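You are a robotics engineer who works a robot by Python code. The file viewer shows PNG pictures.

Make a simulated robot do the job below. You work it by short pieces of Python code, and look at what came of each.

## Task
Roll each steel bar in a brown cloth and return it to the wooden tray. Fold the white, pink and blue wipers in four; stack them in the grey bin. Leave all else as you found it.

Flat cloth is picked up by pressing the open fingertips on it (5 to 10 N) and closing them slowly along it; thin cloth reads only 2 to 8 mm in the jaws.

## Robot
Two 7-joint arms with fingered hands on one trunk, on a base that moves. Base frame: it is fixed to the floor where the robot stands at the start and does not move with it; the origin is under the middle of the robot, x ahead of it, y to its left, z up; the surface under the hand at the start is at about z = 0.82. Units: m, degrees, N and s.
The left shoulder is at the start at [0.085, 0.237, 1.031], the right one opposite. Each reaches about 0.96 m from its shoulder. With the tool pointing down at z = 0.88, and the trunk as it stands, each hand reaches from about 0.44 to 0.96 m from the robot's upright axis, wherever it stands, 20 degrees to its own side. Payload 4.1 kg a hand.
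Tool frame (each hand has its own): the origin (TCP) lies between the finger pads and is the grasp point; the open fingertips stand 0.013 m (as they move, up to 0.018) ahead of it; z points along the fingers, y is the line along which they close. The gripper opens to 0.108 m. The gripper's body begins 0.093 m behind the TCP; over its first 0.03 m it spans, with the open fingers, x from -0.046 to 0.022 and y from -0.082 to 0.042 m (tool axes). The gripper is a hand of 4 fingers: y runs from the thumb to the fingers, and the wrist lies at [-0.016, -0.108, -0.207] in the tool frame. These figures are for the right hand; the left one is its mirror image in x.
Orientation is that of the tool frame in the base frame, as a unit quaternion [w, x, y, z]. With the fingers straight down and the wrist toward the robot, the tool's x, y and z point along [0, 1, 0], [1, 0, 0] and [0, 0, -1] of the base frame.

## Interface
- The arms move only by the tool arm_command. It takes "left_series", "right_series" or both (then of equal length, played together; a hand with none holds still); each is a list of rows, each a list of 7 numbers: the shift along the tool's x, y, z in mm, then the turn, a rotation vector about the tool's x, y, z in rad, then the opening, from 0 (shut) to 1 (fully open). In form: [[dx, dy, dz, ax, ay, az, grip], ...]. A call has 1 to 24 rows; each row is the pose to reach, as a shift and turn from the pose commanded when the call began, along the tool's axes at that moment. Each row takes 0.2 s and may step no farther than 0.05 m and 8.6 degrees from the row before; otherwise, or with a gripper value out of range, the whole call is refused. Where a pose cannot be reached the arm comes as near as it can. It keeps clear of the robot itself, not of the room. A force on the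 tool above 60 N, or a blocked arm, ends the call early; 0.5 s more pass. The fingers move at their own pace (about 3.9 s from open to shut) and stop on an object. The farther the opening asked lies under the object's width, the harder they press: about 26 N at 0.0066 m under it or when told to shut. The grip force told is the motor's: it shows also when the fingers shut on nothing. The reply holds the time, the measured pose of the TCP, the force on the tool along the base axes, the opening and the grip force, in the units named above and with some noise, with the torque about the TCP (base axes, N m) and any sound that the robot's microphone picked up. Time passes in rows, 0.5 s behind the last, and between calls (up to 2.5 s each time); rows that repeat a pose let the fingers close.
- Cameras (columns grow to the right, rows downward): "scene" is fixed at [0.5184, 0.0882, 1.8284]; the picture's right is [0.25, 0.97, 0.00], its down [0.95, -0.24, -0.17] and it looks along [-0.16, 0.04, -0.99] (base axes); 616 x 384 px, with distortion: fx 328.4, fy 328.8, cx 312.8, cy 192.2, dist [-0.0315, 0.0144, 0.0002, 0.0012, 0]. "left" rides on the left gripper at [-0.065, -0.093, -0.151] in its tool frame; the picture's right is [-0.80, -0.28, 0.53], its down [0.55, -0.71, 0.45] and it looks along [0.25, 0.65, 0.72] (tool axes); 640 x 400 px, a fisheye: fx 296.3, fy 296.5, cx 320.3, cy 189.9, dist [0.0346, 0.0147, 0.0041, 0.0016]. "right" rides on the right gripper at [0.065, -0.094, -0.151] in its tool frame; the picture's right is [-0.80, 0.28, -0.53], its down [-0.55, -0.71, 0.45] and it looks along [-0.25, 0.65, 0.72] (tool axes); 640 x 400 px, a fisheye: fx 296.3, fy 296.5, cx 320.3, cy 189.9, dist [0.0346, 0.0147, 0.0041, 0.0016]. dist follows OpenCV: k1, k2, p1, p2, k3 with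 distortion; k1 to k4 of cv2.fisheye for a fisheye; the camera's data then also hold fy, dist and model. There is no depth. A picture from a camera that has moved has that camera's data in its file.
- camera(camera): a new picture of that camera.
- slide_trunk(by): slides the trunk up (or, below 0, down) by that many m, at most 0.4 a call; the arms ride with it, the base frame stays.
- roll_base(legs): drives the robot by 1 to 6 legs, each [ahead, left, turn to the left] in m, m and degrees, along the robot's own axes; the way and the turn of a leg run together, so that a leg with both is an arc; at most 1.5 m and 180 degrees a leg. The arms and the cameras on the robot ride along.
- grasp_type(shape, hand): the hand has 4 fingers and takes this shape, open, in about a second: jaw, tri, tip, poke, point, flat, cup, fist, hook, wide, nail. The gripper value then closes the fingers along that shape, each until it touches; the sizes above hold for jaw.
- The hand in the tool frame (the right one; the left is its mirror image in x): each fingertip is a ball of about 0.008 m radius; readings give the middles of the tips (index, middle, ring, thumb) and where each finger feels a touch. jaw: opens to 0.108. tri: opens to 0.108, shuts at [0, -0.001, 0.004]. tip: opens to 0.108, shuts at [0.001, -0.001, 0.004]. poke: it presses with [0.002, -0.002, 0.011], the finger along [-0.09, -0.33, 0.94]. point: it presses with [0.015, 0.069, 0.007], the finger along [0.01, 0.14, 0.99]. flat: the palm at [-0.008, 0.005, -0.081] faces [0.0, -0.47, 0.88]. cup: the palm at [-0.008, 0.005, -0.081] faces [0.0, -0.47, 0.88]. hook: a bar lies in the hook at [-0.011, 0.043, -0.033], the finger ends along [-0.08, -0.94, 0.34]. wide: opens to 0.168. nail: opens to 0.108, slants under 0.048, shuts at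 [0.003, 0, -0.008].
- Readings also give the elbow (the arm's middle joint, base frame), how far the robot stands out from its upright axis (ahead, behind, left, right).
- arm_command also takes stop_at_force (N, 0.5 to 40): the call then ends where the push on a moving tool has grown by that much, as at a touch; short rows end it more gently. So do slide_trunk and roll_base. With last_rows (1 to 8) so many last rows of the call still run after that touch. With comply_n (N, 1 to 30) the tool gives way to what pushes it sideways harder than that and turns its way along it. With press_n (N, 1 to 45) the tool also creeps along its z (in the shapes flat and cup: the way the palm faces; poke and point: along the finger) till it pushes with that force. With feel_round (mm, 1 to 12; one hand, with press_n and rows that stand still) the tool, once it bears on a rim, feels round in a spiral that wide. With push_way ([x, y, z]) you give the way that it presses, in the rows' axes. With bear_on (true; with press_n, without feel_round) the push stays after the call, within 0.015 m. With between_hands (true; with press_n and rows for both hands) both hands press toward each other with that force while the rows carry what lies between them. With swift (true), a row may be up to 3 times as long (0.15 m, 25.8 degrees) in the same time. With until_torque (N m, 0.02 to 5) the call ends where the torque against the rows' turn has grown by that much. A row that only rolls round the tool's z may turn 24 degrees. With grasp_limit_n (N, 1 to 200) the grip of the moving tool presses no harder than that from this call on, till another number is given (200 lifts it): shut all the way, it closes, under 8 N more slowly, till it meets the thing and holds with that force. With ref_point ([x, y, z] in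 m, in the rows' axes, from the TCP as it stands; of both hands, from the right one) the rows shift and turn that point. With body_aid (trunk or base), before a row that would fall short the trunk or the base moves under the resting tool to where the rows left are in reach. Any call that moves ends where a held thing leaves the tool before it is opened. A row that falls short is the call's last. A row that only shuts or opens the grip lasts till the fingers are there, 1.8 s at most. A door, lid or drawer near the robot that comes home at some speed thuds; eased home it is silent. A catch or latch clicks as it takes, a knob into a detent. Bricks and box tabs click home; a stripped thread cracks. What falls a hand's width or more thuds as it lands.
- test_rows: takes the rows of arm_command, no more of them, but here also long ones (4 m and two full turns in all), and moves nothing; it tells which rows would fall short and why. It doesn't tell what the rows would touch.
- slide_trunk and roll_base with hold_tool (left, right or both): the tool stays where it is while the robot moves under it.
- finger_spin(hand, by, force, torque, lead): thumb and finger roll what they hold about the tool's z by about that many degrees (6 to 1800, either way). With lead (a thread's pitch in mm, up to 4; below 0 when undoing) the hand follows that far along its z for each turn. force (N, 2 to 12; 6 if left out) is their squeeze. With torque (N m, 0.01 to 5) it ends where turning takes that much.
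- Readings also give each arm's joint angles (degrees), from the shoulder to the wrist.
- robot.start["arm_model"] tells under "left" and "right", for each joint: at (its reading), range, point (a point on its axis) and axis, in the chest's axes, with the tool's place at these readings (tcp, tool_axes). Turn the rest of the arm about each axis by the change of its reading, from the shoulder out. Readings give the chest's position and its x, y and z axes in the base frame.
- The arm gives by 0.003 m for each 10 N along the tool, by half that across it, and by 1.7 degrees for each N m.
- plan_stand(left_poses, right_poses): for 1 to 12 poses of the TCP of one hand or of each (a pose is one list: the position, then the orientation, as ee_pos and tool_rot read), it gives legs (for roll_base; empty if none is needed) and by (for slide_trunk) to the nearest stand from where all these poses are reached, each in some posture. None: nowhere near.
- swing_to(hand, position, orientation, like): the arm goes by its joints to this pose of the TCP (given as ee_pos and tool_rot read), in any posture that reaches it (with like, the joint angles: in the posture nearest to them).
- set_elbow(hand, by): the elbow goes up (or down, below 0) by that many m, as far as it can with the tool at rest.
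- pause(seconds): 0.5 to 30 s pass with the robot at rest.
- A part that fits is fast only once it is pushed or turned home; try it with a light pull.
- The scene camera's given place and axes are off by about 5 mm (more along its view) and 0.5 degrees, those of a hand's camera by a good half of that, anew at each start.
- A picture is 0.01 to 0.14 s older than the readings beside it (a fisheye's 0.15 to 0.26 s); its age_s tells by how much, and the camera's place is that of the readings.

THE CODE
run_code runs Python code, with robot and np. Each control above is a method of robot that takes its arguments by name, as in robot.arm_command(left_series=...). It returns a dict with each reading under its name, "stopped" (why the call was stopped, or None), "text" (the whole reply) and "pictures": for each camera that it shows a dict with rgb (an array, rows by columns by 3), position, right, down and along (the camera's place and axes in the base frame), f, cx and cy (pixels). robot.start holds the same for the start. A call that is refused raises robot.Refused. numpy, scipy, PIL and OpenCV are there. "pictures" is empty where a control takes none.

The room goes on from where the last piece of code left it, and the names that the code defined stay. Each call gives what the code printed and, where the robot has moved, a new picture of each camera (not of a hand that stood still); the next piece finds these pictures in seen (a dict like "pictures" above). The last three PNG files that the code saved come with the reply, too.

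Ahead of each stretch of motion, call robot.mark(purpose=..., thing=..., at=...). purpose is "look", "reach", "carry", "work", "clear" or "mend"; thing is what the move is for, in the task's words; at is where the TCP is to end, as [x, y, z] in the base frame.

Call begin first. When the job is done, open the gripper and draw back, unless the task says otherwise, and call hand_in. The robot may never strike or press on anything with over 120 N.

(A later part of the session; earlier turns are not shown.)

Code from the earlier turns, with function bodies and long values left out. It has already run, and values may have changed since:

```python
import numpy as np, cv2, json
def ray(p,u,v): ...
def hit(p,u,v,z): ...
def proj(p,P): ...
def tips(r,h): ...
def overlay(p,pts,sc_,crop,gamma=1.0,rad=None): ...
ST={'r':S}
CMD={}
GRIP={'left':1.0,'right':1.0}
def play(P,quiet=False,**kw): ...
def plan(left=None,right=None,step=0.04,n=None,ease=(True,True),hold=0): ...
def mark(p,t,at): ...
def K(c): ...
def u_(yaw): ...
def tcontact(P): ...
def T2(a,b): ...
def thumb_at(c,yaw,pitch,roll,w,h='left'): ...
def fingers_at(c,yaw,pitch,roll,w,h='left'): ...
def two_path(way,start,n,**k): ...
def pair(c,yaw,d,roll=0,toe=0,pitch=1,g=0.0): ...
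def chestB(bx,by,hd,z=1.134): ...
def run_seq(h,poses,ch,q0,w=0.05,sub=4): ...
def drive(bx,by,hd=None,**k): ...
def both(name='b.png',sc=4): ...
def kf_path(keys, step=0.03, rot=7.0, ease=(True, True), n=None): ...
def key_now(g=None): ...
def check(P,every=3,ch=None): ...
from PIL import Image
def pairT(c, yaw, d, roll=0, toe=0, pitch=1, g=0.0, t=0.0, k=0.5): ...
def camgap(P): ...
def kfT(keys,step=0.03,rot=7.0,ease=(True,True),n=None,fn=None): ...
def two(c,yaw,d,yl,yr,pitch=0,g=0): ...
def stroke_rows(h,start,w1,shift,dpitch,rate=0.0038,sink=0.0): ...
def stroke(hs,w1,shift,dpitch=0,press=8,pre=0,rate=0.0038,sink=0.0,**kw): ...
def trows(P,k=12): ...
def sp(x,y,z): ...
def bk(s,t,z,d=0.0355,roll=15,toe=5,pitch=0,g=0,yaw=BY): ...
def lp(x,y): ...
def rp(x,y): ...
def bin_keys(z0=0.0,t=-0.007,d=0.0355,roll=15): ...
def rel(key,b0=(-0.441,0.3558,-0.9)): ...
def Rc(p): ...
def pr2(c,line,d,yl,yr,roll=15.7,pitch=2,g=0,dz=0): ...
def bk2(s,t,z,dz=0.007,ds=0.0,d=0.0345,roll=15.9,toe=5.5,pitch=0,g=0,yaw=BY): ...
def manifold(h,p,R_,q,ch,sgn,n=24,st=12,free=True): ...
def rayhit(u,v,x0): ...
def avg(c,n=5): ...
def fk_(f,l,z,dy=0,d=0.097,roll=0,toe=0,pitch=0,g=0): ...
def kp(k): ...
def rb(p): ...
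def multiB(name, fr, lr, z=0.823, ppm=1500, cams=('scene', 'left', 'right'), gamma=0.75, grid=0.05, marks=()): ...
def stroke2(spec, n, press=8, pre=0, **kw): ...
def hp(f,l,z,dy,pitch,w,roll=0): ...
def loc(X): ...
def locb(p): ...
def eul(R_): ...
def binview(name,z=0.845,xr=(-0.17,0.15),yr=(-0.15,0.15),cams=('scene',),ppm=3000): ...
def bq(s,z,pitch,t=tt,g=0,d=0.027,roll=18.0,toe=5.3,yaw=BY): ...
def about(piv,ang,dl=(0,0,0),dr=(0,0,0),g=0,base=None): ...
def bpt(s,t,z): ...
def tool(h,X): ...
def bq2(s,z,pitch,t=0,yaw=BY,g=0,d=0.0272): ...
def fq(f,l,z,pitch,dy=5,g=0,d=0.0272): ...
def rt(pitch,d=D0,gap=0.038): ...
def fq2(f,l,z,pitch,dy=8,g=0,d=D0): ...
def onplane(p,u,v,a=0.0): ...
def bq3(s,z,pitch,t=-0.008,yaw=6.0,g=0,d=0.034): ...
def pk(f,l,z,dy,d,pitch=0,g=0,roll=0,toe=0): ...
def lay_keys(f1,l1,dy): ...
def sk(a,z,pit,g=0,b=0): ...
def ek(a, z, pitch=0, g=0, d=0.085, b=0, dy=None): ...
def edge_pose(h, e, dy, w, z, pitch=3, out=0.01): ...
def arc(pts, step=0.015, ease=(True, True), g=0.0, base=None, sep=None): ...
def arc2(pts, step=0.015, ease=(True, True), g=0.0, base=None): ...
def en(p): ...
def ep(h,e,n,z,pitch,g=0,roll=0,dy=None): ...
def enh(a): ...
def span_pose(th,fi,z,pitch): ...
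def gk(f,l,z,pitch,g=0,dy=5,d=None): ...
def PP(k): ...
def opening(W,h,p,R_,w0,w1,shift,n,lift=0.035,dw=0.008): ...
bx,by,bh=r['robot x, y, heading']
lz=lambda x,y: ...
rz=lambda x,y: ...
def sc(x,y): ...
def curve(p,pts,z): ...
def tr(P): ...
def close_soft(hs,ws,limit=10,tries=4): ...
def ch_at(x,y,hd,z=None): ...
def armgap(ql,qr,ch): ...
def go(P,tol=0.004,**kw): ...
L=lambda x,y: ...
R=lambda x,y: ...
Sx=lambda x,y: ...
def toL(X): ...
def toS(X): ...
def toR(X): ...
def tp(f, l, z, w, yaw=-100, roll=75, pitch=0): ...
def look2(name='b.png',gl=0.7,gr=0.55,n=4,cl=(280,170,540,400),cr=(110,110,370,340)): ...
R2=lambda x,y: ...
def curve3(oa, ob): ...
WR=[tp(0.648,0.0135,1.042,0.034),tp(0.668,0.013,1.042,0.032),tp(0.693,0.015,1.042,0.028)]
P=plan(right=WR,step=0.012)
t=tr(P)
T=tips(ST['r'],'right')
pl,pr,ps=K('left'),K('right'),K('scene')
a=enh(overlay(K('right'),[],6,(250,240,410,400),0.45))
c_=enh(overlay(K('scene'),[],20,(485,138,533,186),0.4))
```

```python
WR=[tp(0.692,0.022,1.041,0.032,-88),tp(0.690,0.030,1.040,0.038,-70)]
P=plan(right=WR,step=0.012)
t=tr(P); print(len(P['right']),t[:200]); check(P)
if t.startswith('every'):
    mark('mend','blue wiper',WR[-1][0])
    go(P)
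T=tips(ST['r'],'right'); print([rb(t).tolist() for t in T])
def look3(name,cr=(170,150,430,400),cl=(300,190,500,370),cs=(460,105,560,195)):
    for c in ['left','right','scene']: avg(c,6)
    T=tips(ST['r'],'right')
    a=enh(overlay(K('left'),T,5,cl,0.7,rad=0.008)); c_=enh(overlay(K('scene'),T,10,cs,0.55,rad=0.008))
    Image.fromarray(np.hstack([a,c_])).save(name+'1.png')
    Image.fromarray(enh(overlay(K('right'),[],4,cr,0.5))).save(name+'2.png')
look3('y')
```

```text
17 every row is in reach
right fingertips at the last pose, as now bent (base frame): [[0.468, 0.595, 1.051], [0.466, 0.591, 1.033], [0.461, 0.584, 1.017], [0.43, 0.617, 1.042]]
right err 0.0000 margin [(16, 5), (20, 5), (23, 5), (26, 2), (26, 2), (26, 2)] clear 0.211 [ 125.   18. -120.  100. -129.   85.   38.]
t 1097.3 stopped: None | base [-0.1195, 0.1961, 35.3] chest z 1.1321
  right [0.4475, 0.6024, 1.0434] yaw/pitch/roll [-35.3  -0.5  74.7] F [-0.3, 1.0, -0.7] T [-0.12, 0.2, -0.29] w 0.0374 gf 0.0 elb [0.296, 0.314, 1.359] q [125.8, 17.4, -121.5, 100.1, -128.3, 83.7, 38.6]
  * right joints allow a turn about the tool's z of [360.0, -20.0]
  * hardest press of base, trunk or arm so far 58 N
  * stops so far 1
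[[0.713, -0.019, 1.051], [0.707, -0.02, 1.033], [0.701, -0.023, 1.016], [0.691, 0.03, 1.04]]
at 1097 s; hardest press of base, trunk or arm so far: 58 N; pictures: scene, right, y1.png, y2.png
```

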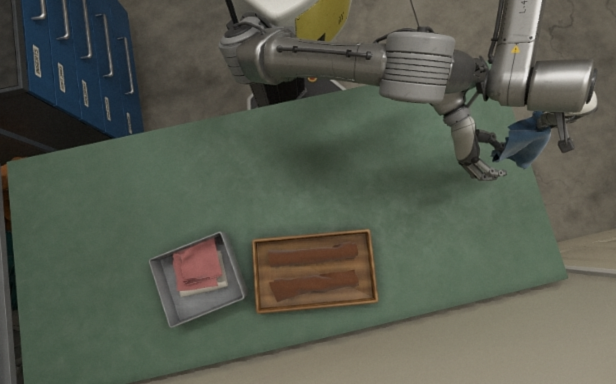

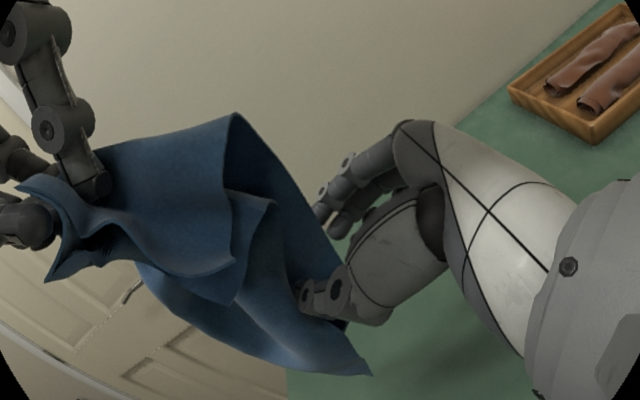

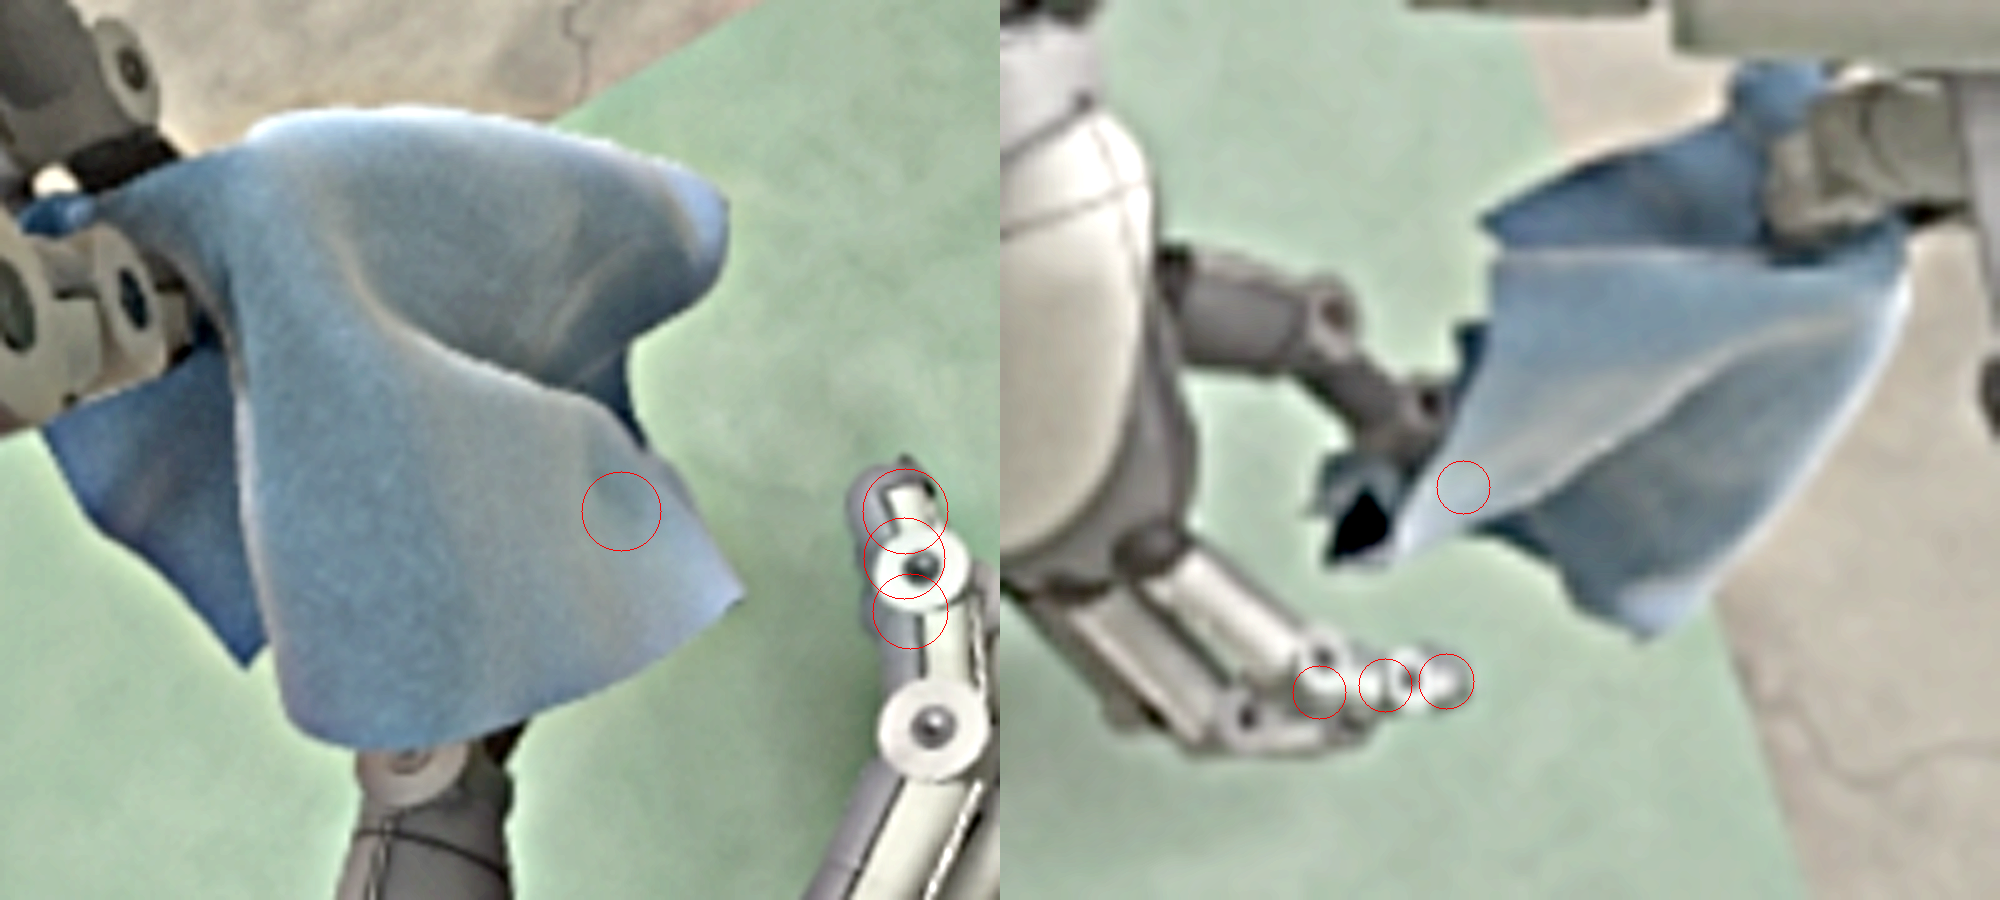

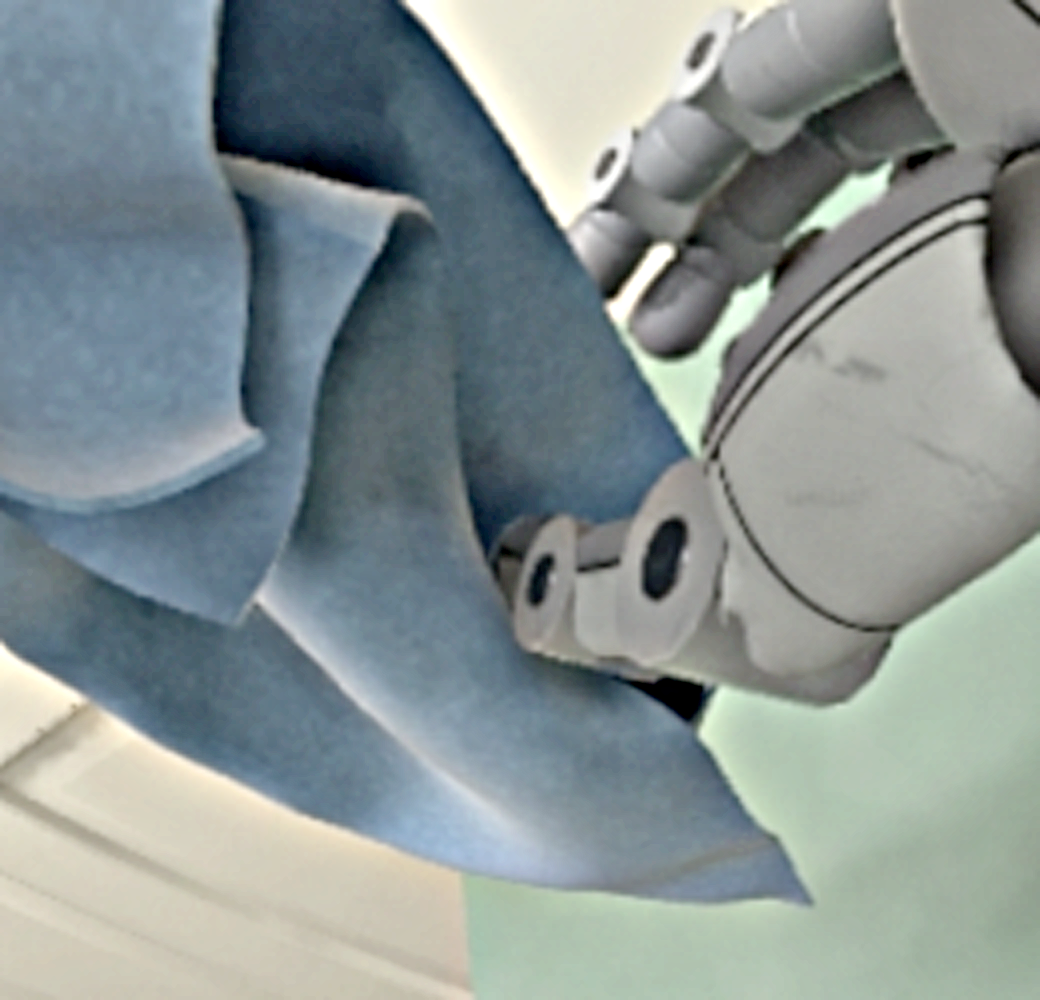

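```python
WR=[tp(0.698,0.036,1.040,0.030,-70),tp(0.703,0.039,1.040,0.020,-70),tp(0.704,0.038,1.040,0.013,-70)]
P=plan(right=WR,n=7)
P['right']+=[tp(0.703,0.035,1.040,0.003,-70)]*4
mark('mend','blue wiper',P['right'][-1][0])
ok=go(P,grasp_limit_n=3)
T=tips(ST['r'],'right'); print([rb(t).tolist() for t in T])
look3('y')
```

```text
t 1100.1 stopped: None | base [-0.1195, 0.1961, 35.3] chest z 1.1321
  right [0.44, 0.6238, 1.0424] yaw/pitch/roll [-35.3  -0.5  74.7] F [-0.3, 2.0, 0.1] T [-0.2, 0.45, -0.46] w 0.0058 gf 3.1 elb [0.289, 0.325, 1.351] q [125.2, 15.2, -120.2, 96.1, -127.3, 83.5, 36.5]
  * left_mean force [-0.05, 2.74, 0.5]
  * right_mean force [-0.47, 2.12, 0.07]
  * right joints allow a turn about the tool's z of [40.0, -20.0]
  * hardest press of base, trunk or arm so far 58 N
  * stops so far 1
[[0.711, 0.021, 1.05], [0.707, 0.018, 1.031], [0.698, 0.021, 1.015], [0.703, 0.035, 1.042]]
at 1100 s; hardest press of base, trunk or arm so far: 58 N; pictures: scene, right, y1.png, y2.png
```

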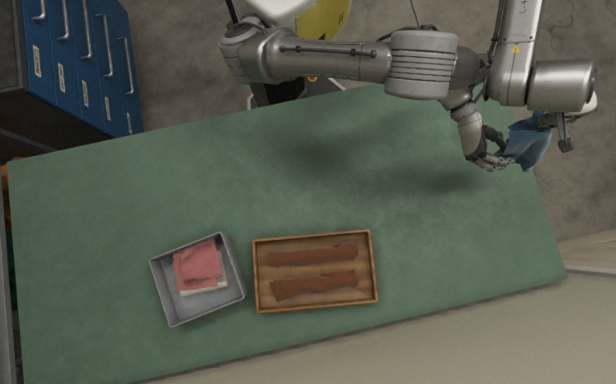

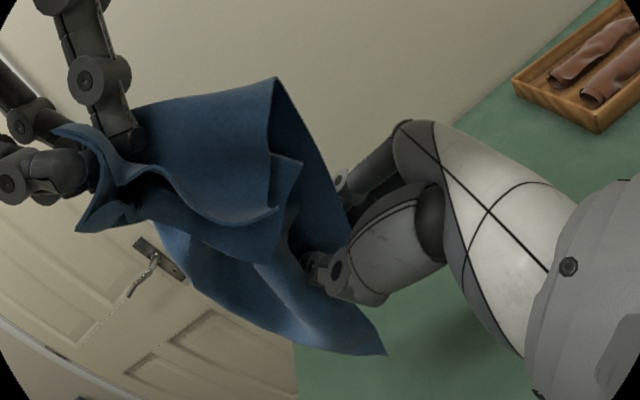

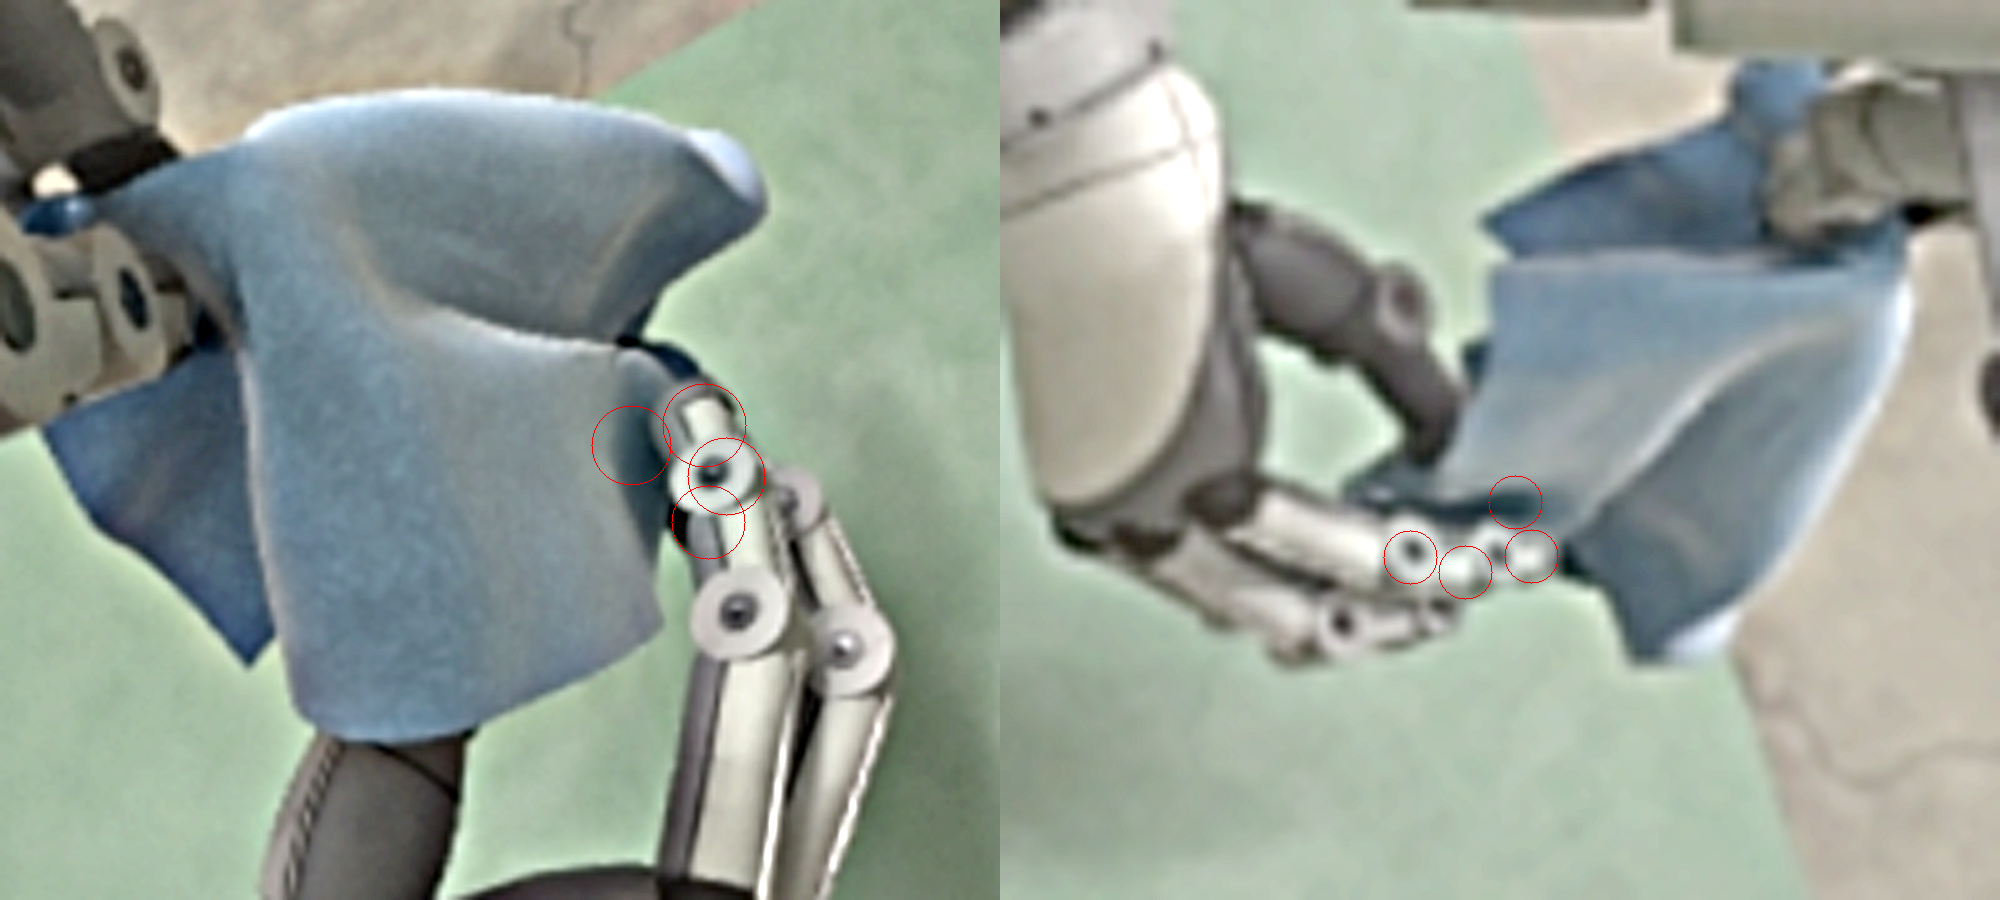

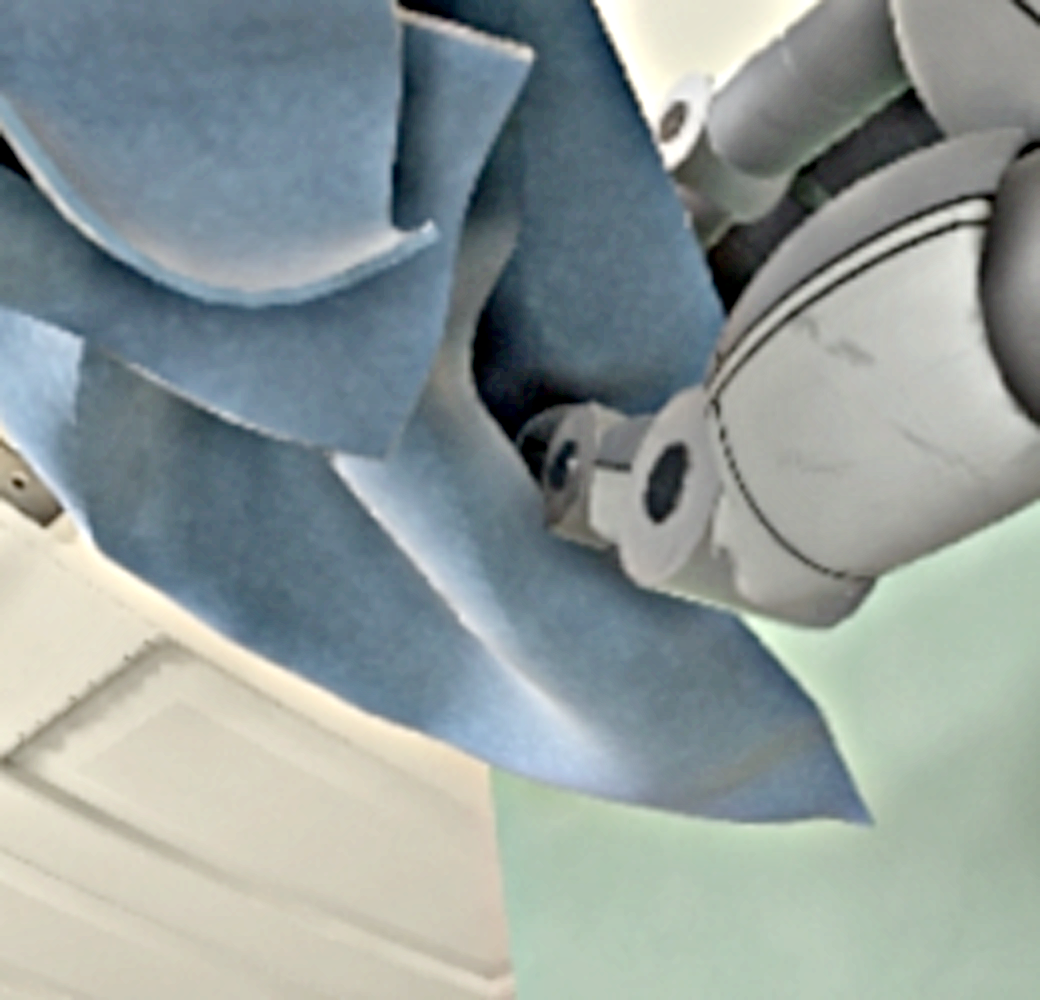

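```python
p,R_=CMD['right']; g=GRIP['right']
dv=lambda f,l,z: u_(bh)*f+u_(bh+90)*l+[0,0,z]
P=plan(right=[(p+dv(-0.002,-0.002,-0.02),R_,g),(p+dv(-0.008,-0.005,-0.040),R_,g)],step=0.006)
print(len(P['right']))
mark('mend','blue wiper',P['right'][-1][0])
ok=go(P); print(ST['r']['left_gripper_width'],ST['r']['left_contact_force'])
T=tips(ST['r'],'right'); print([rb(t).tolist() for t in T])
look3('y',cs=(450,105,550,195))
```

```text
9
t 1102.5 stopped: None | base [-0.1195, 0.1961, 35.3] chest z 1.1321
  right [0.4366, 0.6151, 1.0017] yaw/pitch/roll [-35.3  -0.5  74.7] F [-0.2, 1.7, -1.2] T [-0.04, 0.08, -0.18] w 0.0058 gf 2.9 elb [0.294, 0.339, 1.323] q [121.5, 12.7, -121.5, 96.7, -129.8, 85.7, 40.7]
  * right joints allow a turn about the tool's z of [270.0, -20.0]
  * hardest press of base, trunk or arm so far 58 N
  * stops so far 1
0.0012 [-0.1, 2.7, 0.1]
[[0.703, 0.016, 1.009], [0.699, 0.013, 0.99], [0.691, 0.016, 0.975], [0.695, 0.029, 1.001]]
at 1103 s; hardest press of base, trunk or arm so far: 58 N; pictures: scene, right, y1.png, y2.png
```

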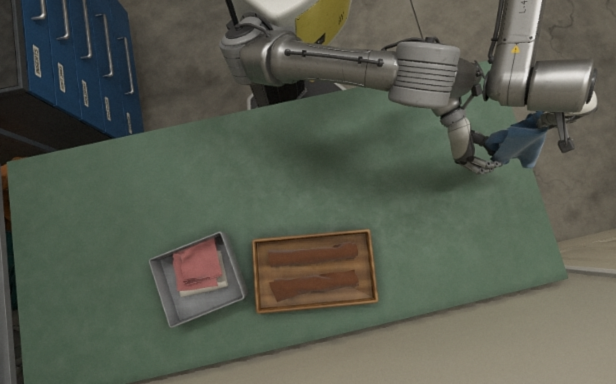

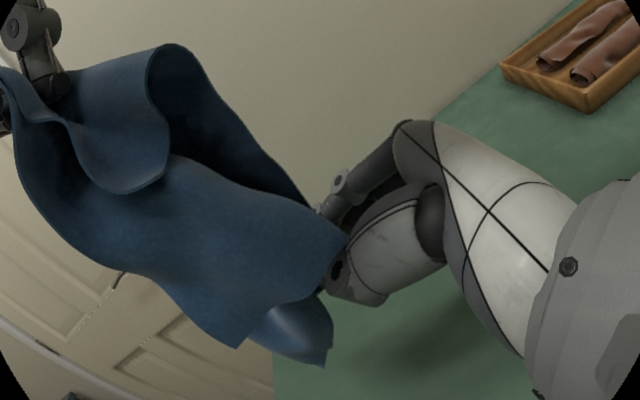

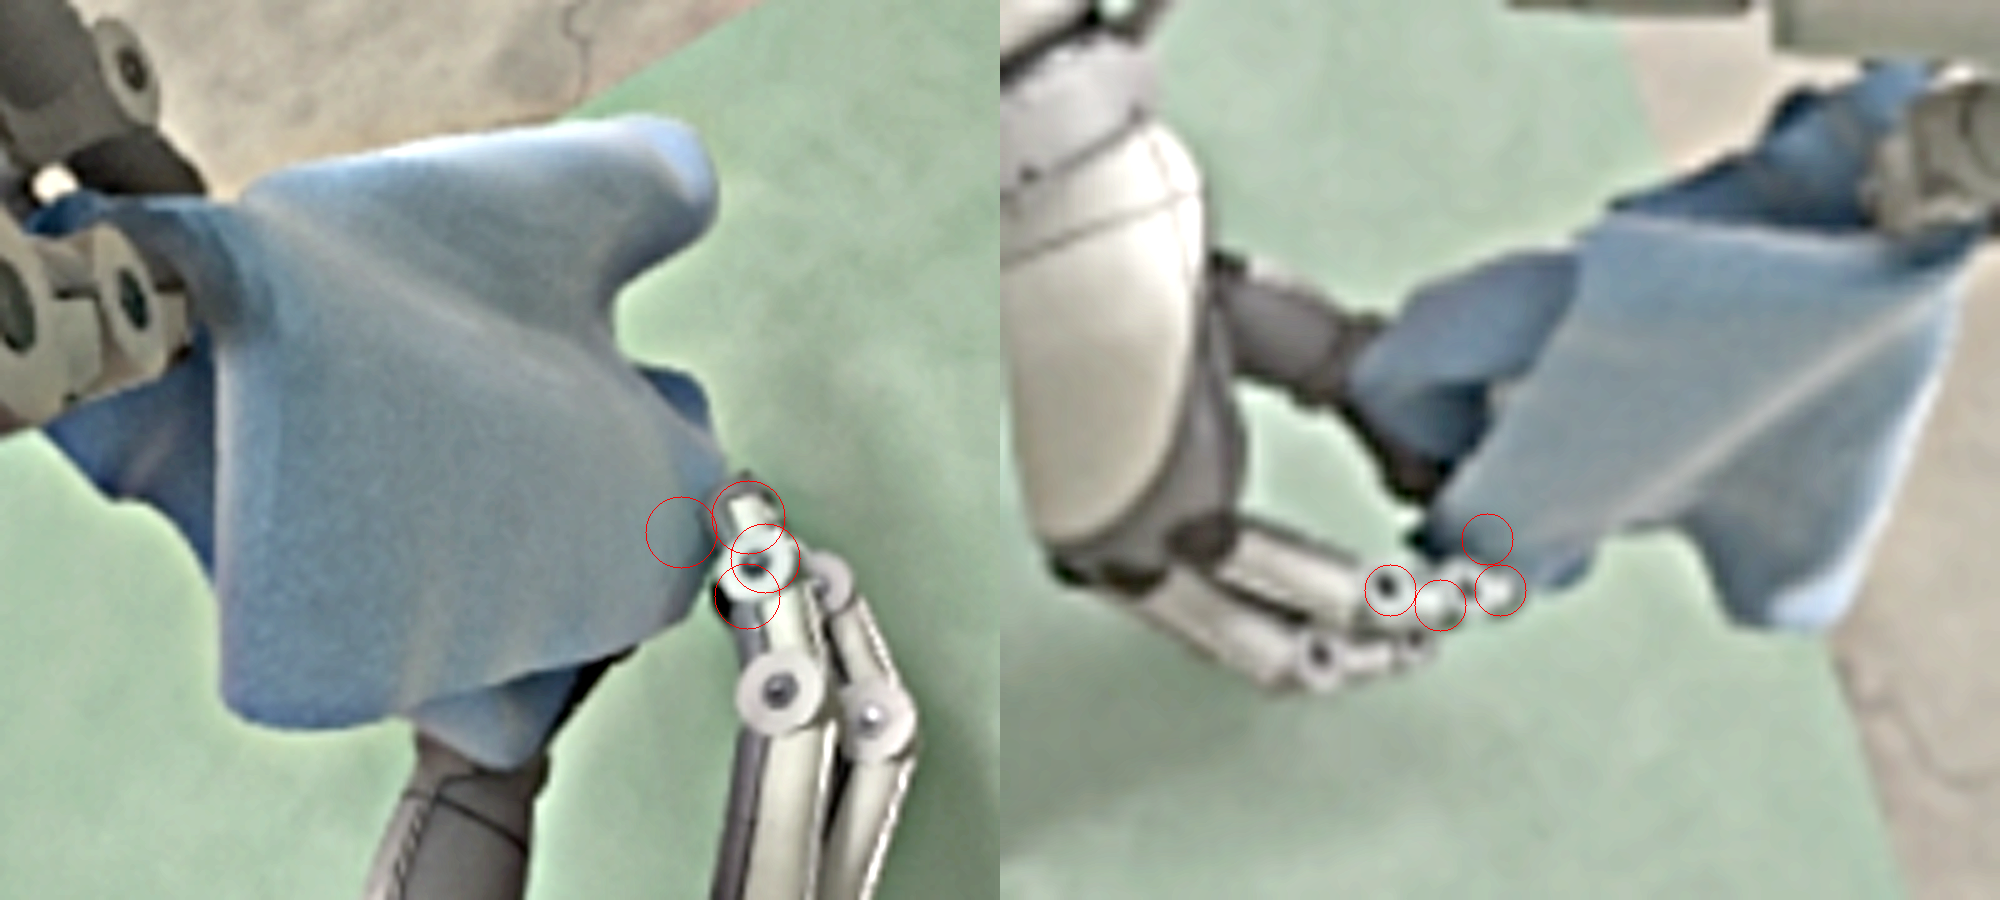

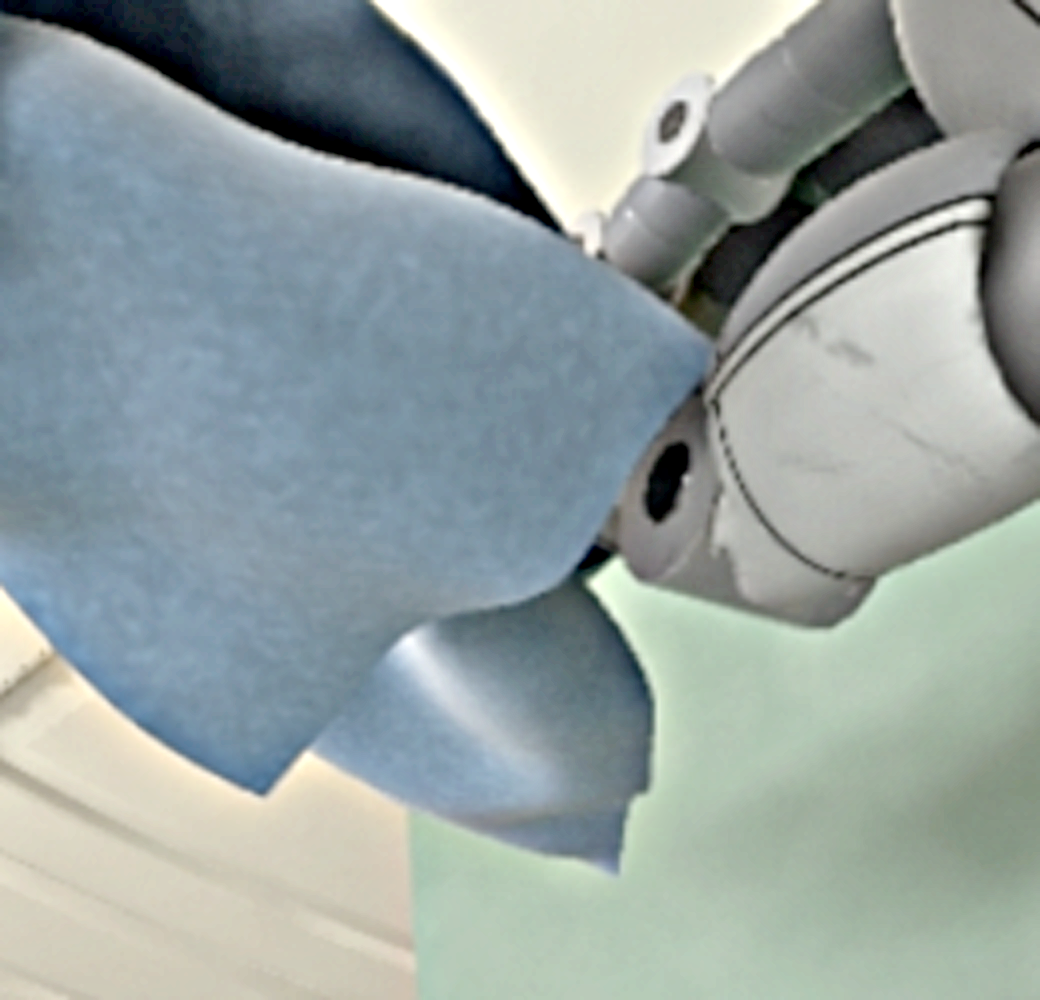

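```python
p,R_=CMD['right']; g=GRIP['right']
P=plan(right=[(p+dv(0.0,-0.003,-0.024),R_,g)],step=0.006)
print(len(P['right']))
mark('mend','blue wiper',P['right'][-1][0])
ok=go(P); print(ST['r']['left_gripper_width'],ST['r']['left_contact_force'])
T=tips(ST['r'],'right'); print([rb(t).tolist() for t in T])
look3('y',cs=(450,105,550,195))
```

```text
6
t 1105.0 stopped: None | base [-0.1195, 0.1961, 35.3] chest z 1.1331
  right [0.4384, 0.6121, 0.9782] yaw/pitch/roll [-35.3  -0.5  74.7] F [-0.8, 2.4, 0.7] T [-0.3, 0.36, -0.33] w 0.0058 gf 3.1 elb [0.309, 0.34, 1.299] q [117.2, 12.7, -120.3, 96.4, -133.2, 88.4, 40.7]
  * right joints allow a turn about the tool's z of [270.0, -20.0]
  * hardest press of base, trunk or arm so far 58 N
  * stops so far 1
0.0012 [0.6, 2.9, -0.1]
[[0.703, 0.013, 0.986], [0.698, 0.01, 0.967], [0.69, 0.013, 0.951], [0.695, 0.026, 0.978]]
at 1106 s; hardest press of base, trunk or arm so far: 58 N; pictures: scene, right, y1.png, y2.png
```

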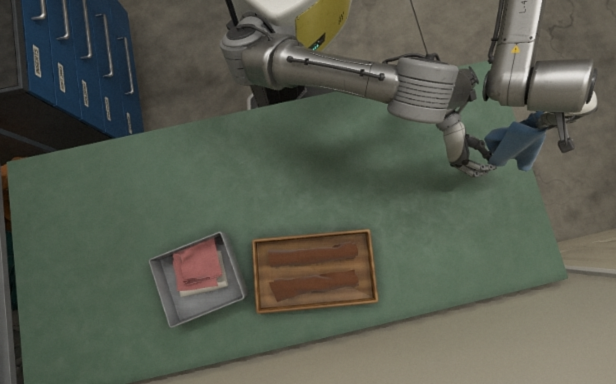

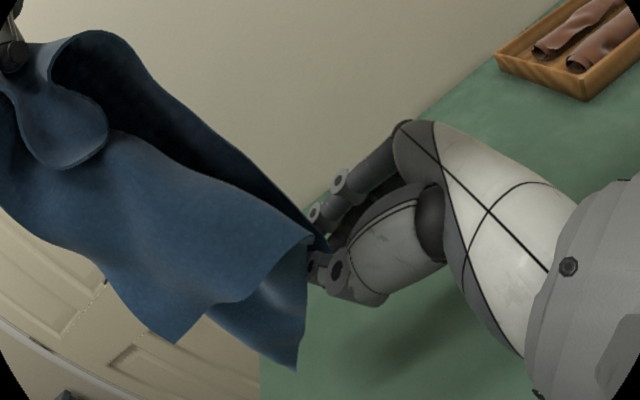

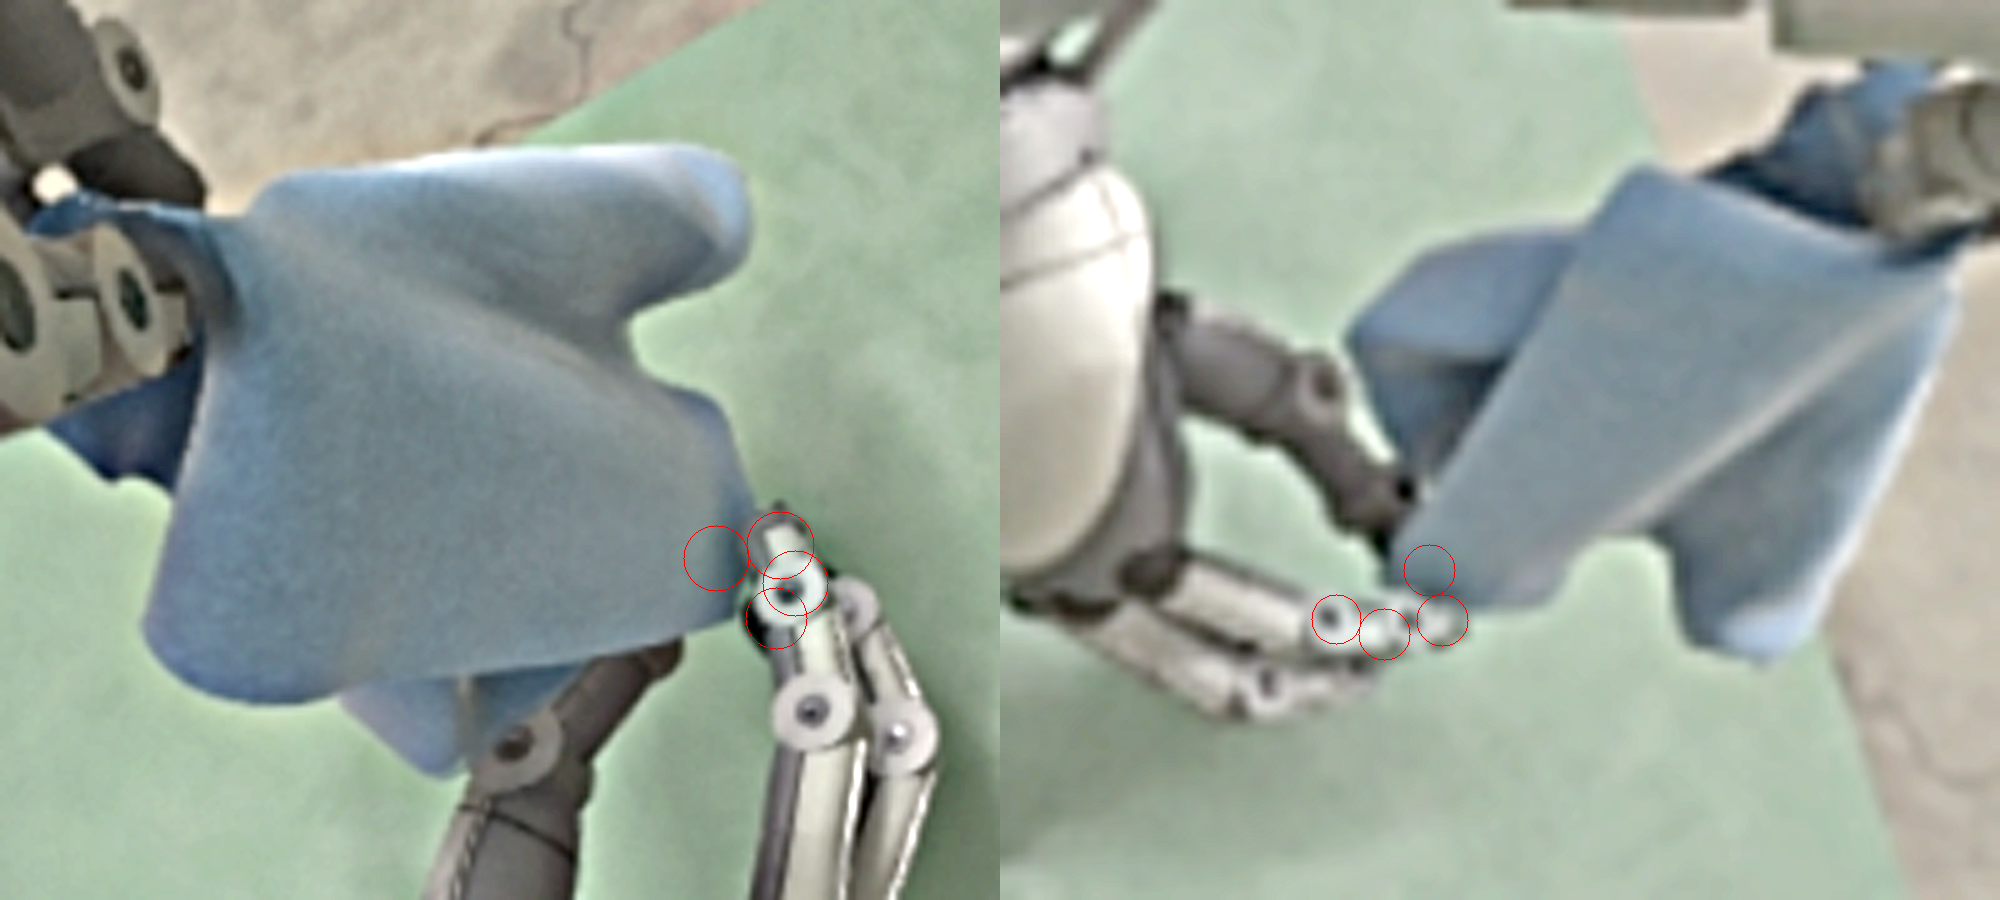

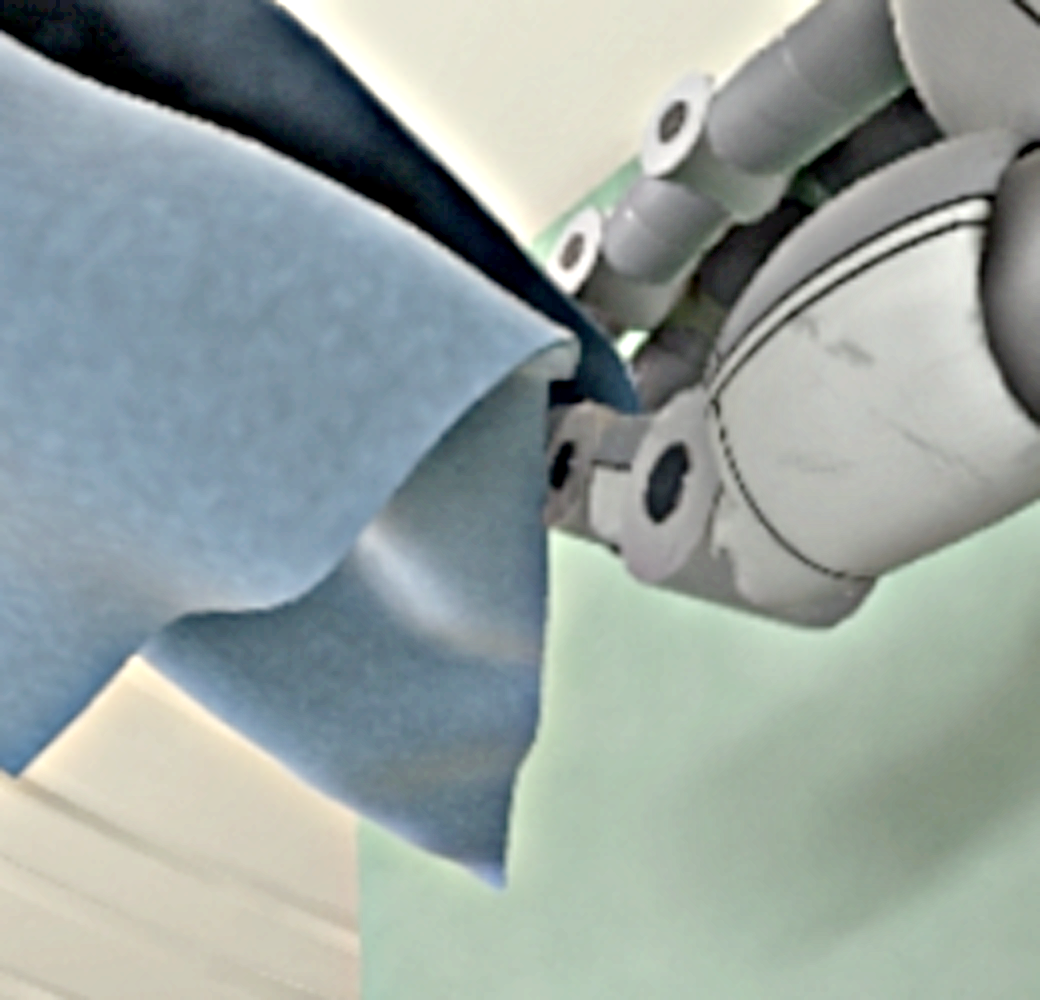

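```python
p,R_=CMD['right']
r=play({'right':[(p,R_,0)]*2},grasp_limit_n=14)
print(rb(CMD['right'][0]),rb(CMD['left'][0]))
WR=[hp(0.695,-0.03,1.005,-62,0,0,66),hp(0.685,-0.075,1.06,-38,2,0,45),hp(0.68,-0.075,1.14,-8,4,0,20),hp(0.68,-0.06,1.20,8,5,0,10)]
WL=[hp(0.68,0.07,1.155,47,3,0),hp(0.68,0.09,1.13,28,3,0,-3),hp(0.68,0.105,1.10,8,3,0,-10),hp(0.68,0.085,1.085,0,3,0,-22)]
P=plan(left=WL,right=WR,step=0.03)
print(len(P['left']),camgap(P),np.round([np.linalg.norm(a[0]-b[0]) for a,b in zip(P['left'],P['right'])],3)); check(P); t=tr(P); print(t[:300])
```

```text
t 1107.3 stopped: None | base [-0.1195, 0.1961, 35.3] chest z 1.1331
  right [0.4383, 0.6122, 0.9782] yaw/pitch/roll [-35.3  -0.5  74.7] F [-0.9, 2.4, 0.8] T [-0.31, 0.36, -0.35] w 0.0042 gf 13.6 elb [0.309, 0.34, 1.299] q [117.2, 12.7, -120.3, 96.3, -133.2, 88.4, 40.7]
  * left_mean force [0.49, 2.8, -0.19]
  * right_mean force [-0.83, 2.42, 0.75]
  * right joints allow a turn about the tool's z of [270.0, -20.0]
  * hardest press of base, trunk or arm so far 58 N
  * stops so far 1
[0.696 0.017 0.978] [0.68 0.06 1.17]
22 0.0796427523297428 [0.193 0.187 0.183 0.179 0.178 0.178 0.179 0.18  0.18  0.178 0.176 0.176
 0.176 0.178 0.18  0.182 0.184 0.184 0.183 0.183 0.184 0.185]
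left err 0.0000 margin [(26, 2), (33, 5), (36, 3), (32, 3), (29, 3), (27, 3), (26, 3), (26, 3)] clear 0.297 [ 98.  65. -85. 118.  66. -54.  95.]
right err 0.0000 margin [(26, 2), (26, 2), (29, 2), (32, 7), (34, 7), (38, 7), (44, 6), (43, 6)] clear 0.174 [ 116.   56.  -89.   83.  -83.   61. -129.]
every row is in reach
left fingertips at the last pose, as now bent (base frame): [[0.397, 0.654, 1.085], [0.386, 0.668, 1.079], [0.372, 0.679, 1.075], [0.381, 0.652, 1.084]]
right fingertips at the last pose, as now bent (base frame): [[0.469, 0.55, 1.199], [0.48, 0.538, 1.197], [0.49, 0.521, 1.194
at 1108 s; hardest press of base, trunk or arm so far: 58 N; pictures: scene
```

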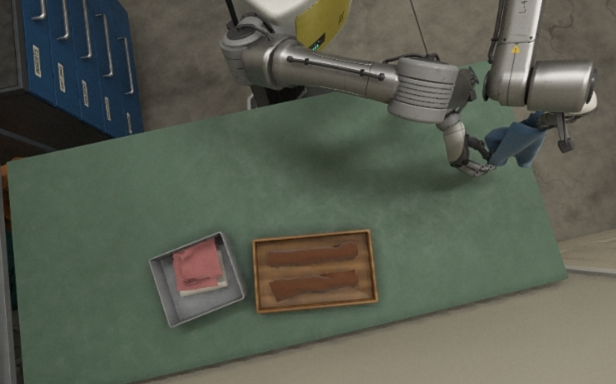

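```python
mark('mend','blue wiper',WR[-1][0])
ok=go(P)
both('b.png')
Image.fromarray(enh(overlay(K('scene'),[],7,(420,80,590,220),0.7))).save('zd.png')
```

```text
t 1114.2 stopped: None | base [-0.1195, 0.1961, 35.3] chest z 1.133
  left [0.3847, 0.6565, 1.0851] yaw/pitch/roll [ 35.6   3.1 -22.1] F [-0.6, 3.6, 1.1] T [-0.49, -0.15, -0.4] w 0.0012 gf 10.4 elb [-0.085, 0.741, 1.376] q [122.5, 62.0, -119.4, 118.1, 63.1, -33.4, 109.3]
  right [0.4706, 0.54, 1.2005] yaw/pitch/roll [43.   4.9 10.3] F [-0.1, 0.6, -1.7] T [0.18, 0.03, -0.06] w 0.0034 gf 14.4 elb [0.373, 0.084, 1.418] q [129.9, 55.3, -111.8, 83.9, -68.9, 47.5, -132.8]
  * left joints allow a turn about the tool's z of [360.0, -140.0]
  * right joints allow a turn about the tool's z of [120.0, -30.0]
  * hardest press of base, trunk or arm so far 58 N
  * stops so far 1
at 1115 s; hardest press of base, trunk or arm so far: 58 N; pictures: scene, right, left, b.png, zd.png
```

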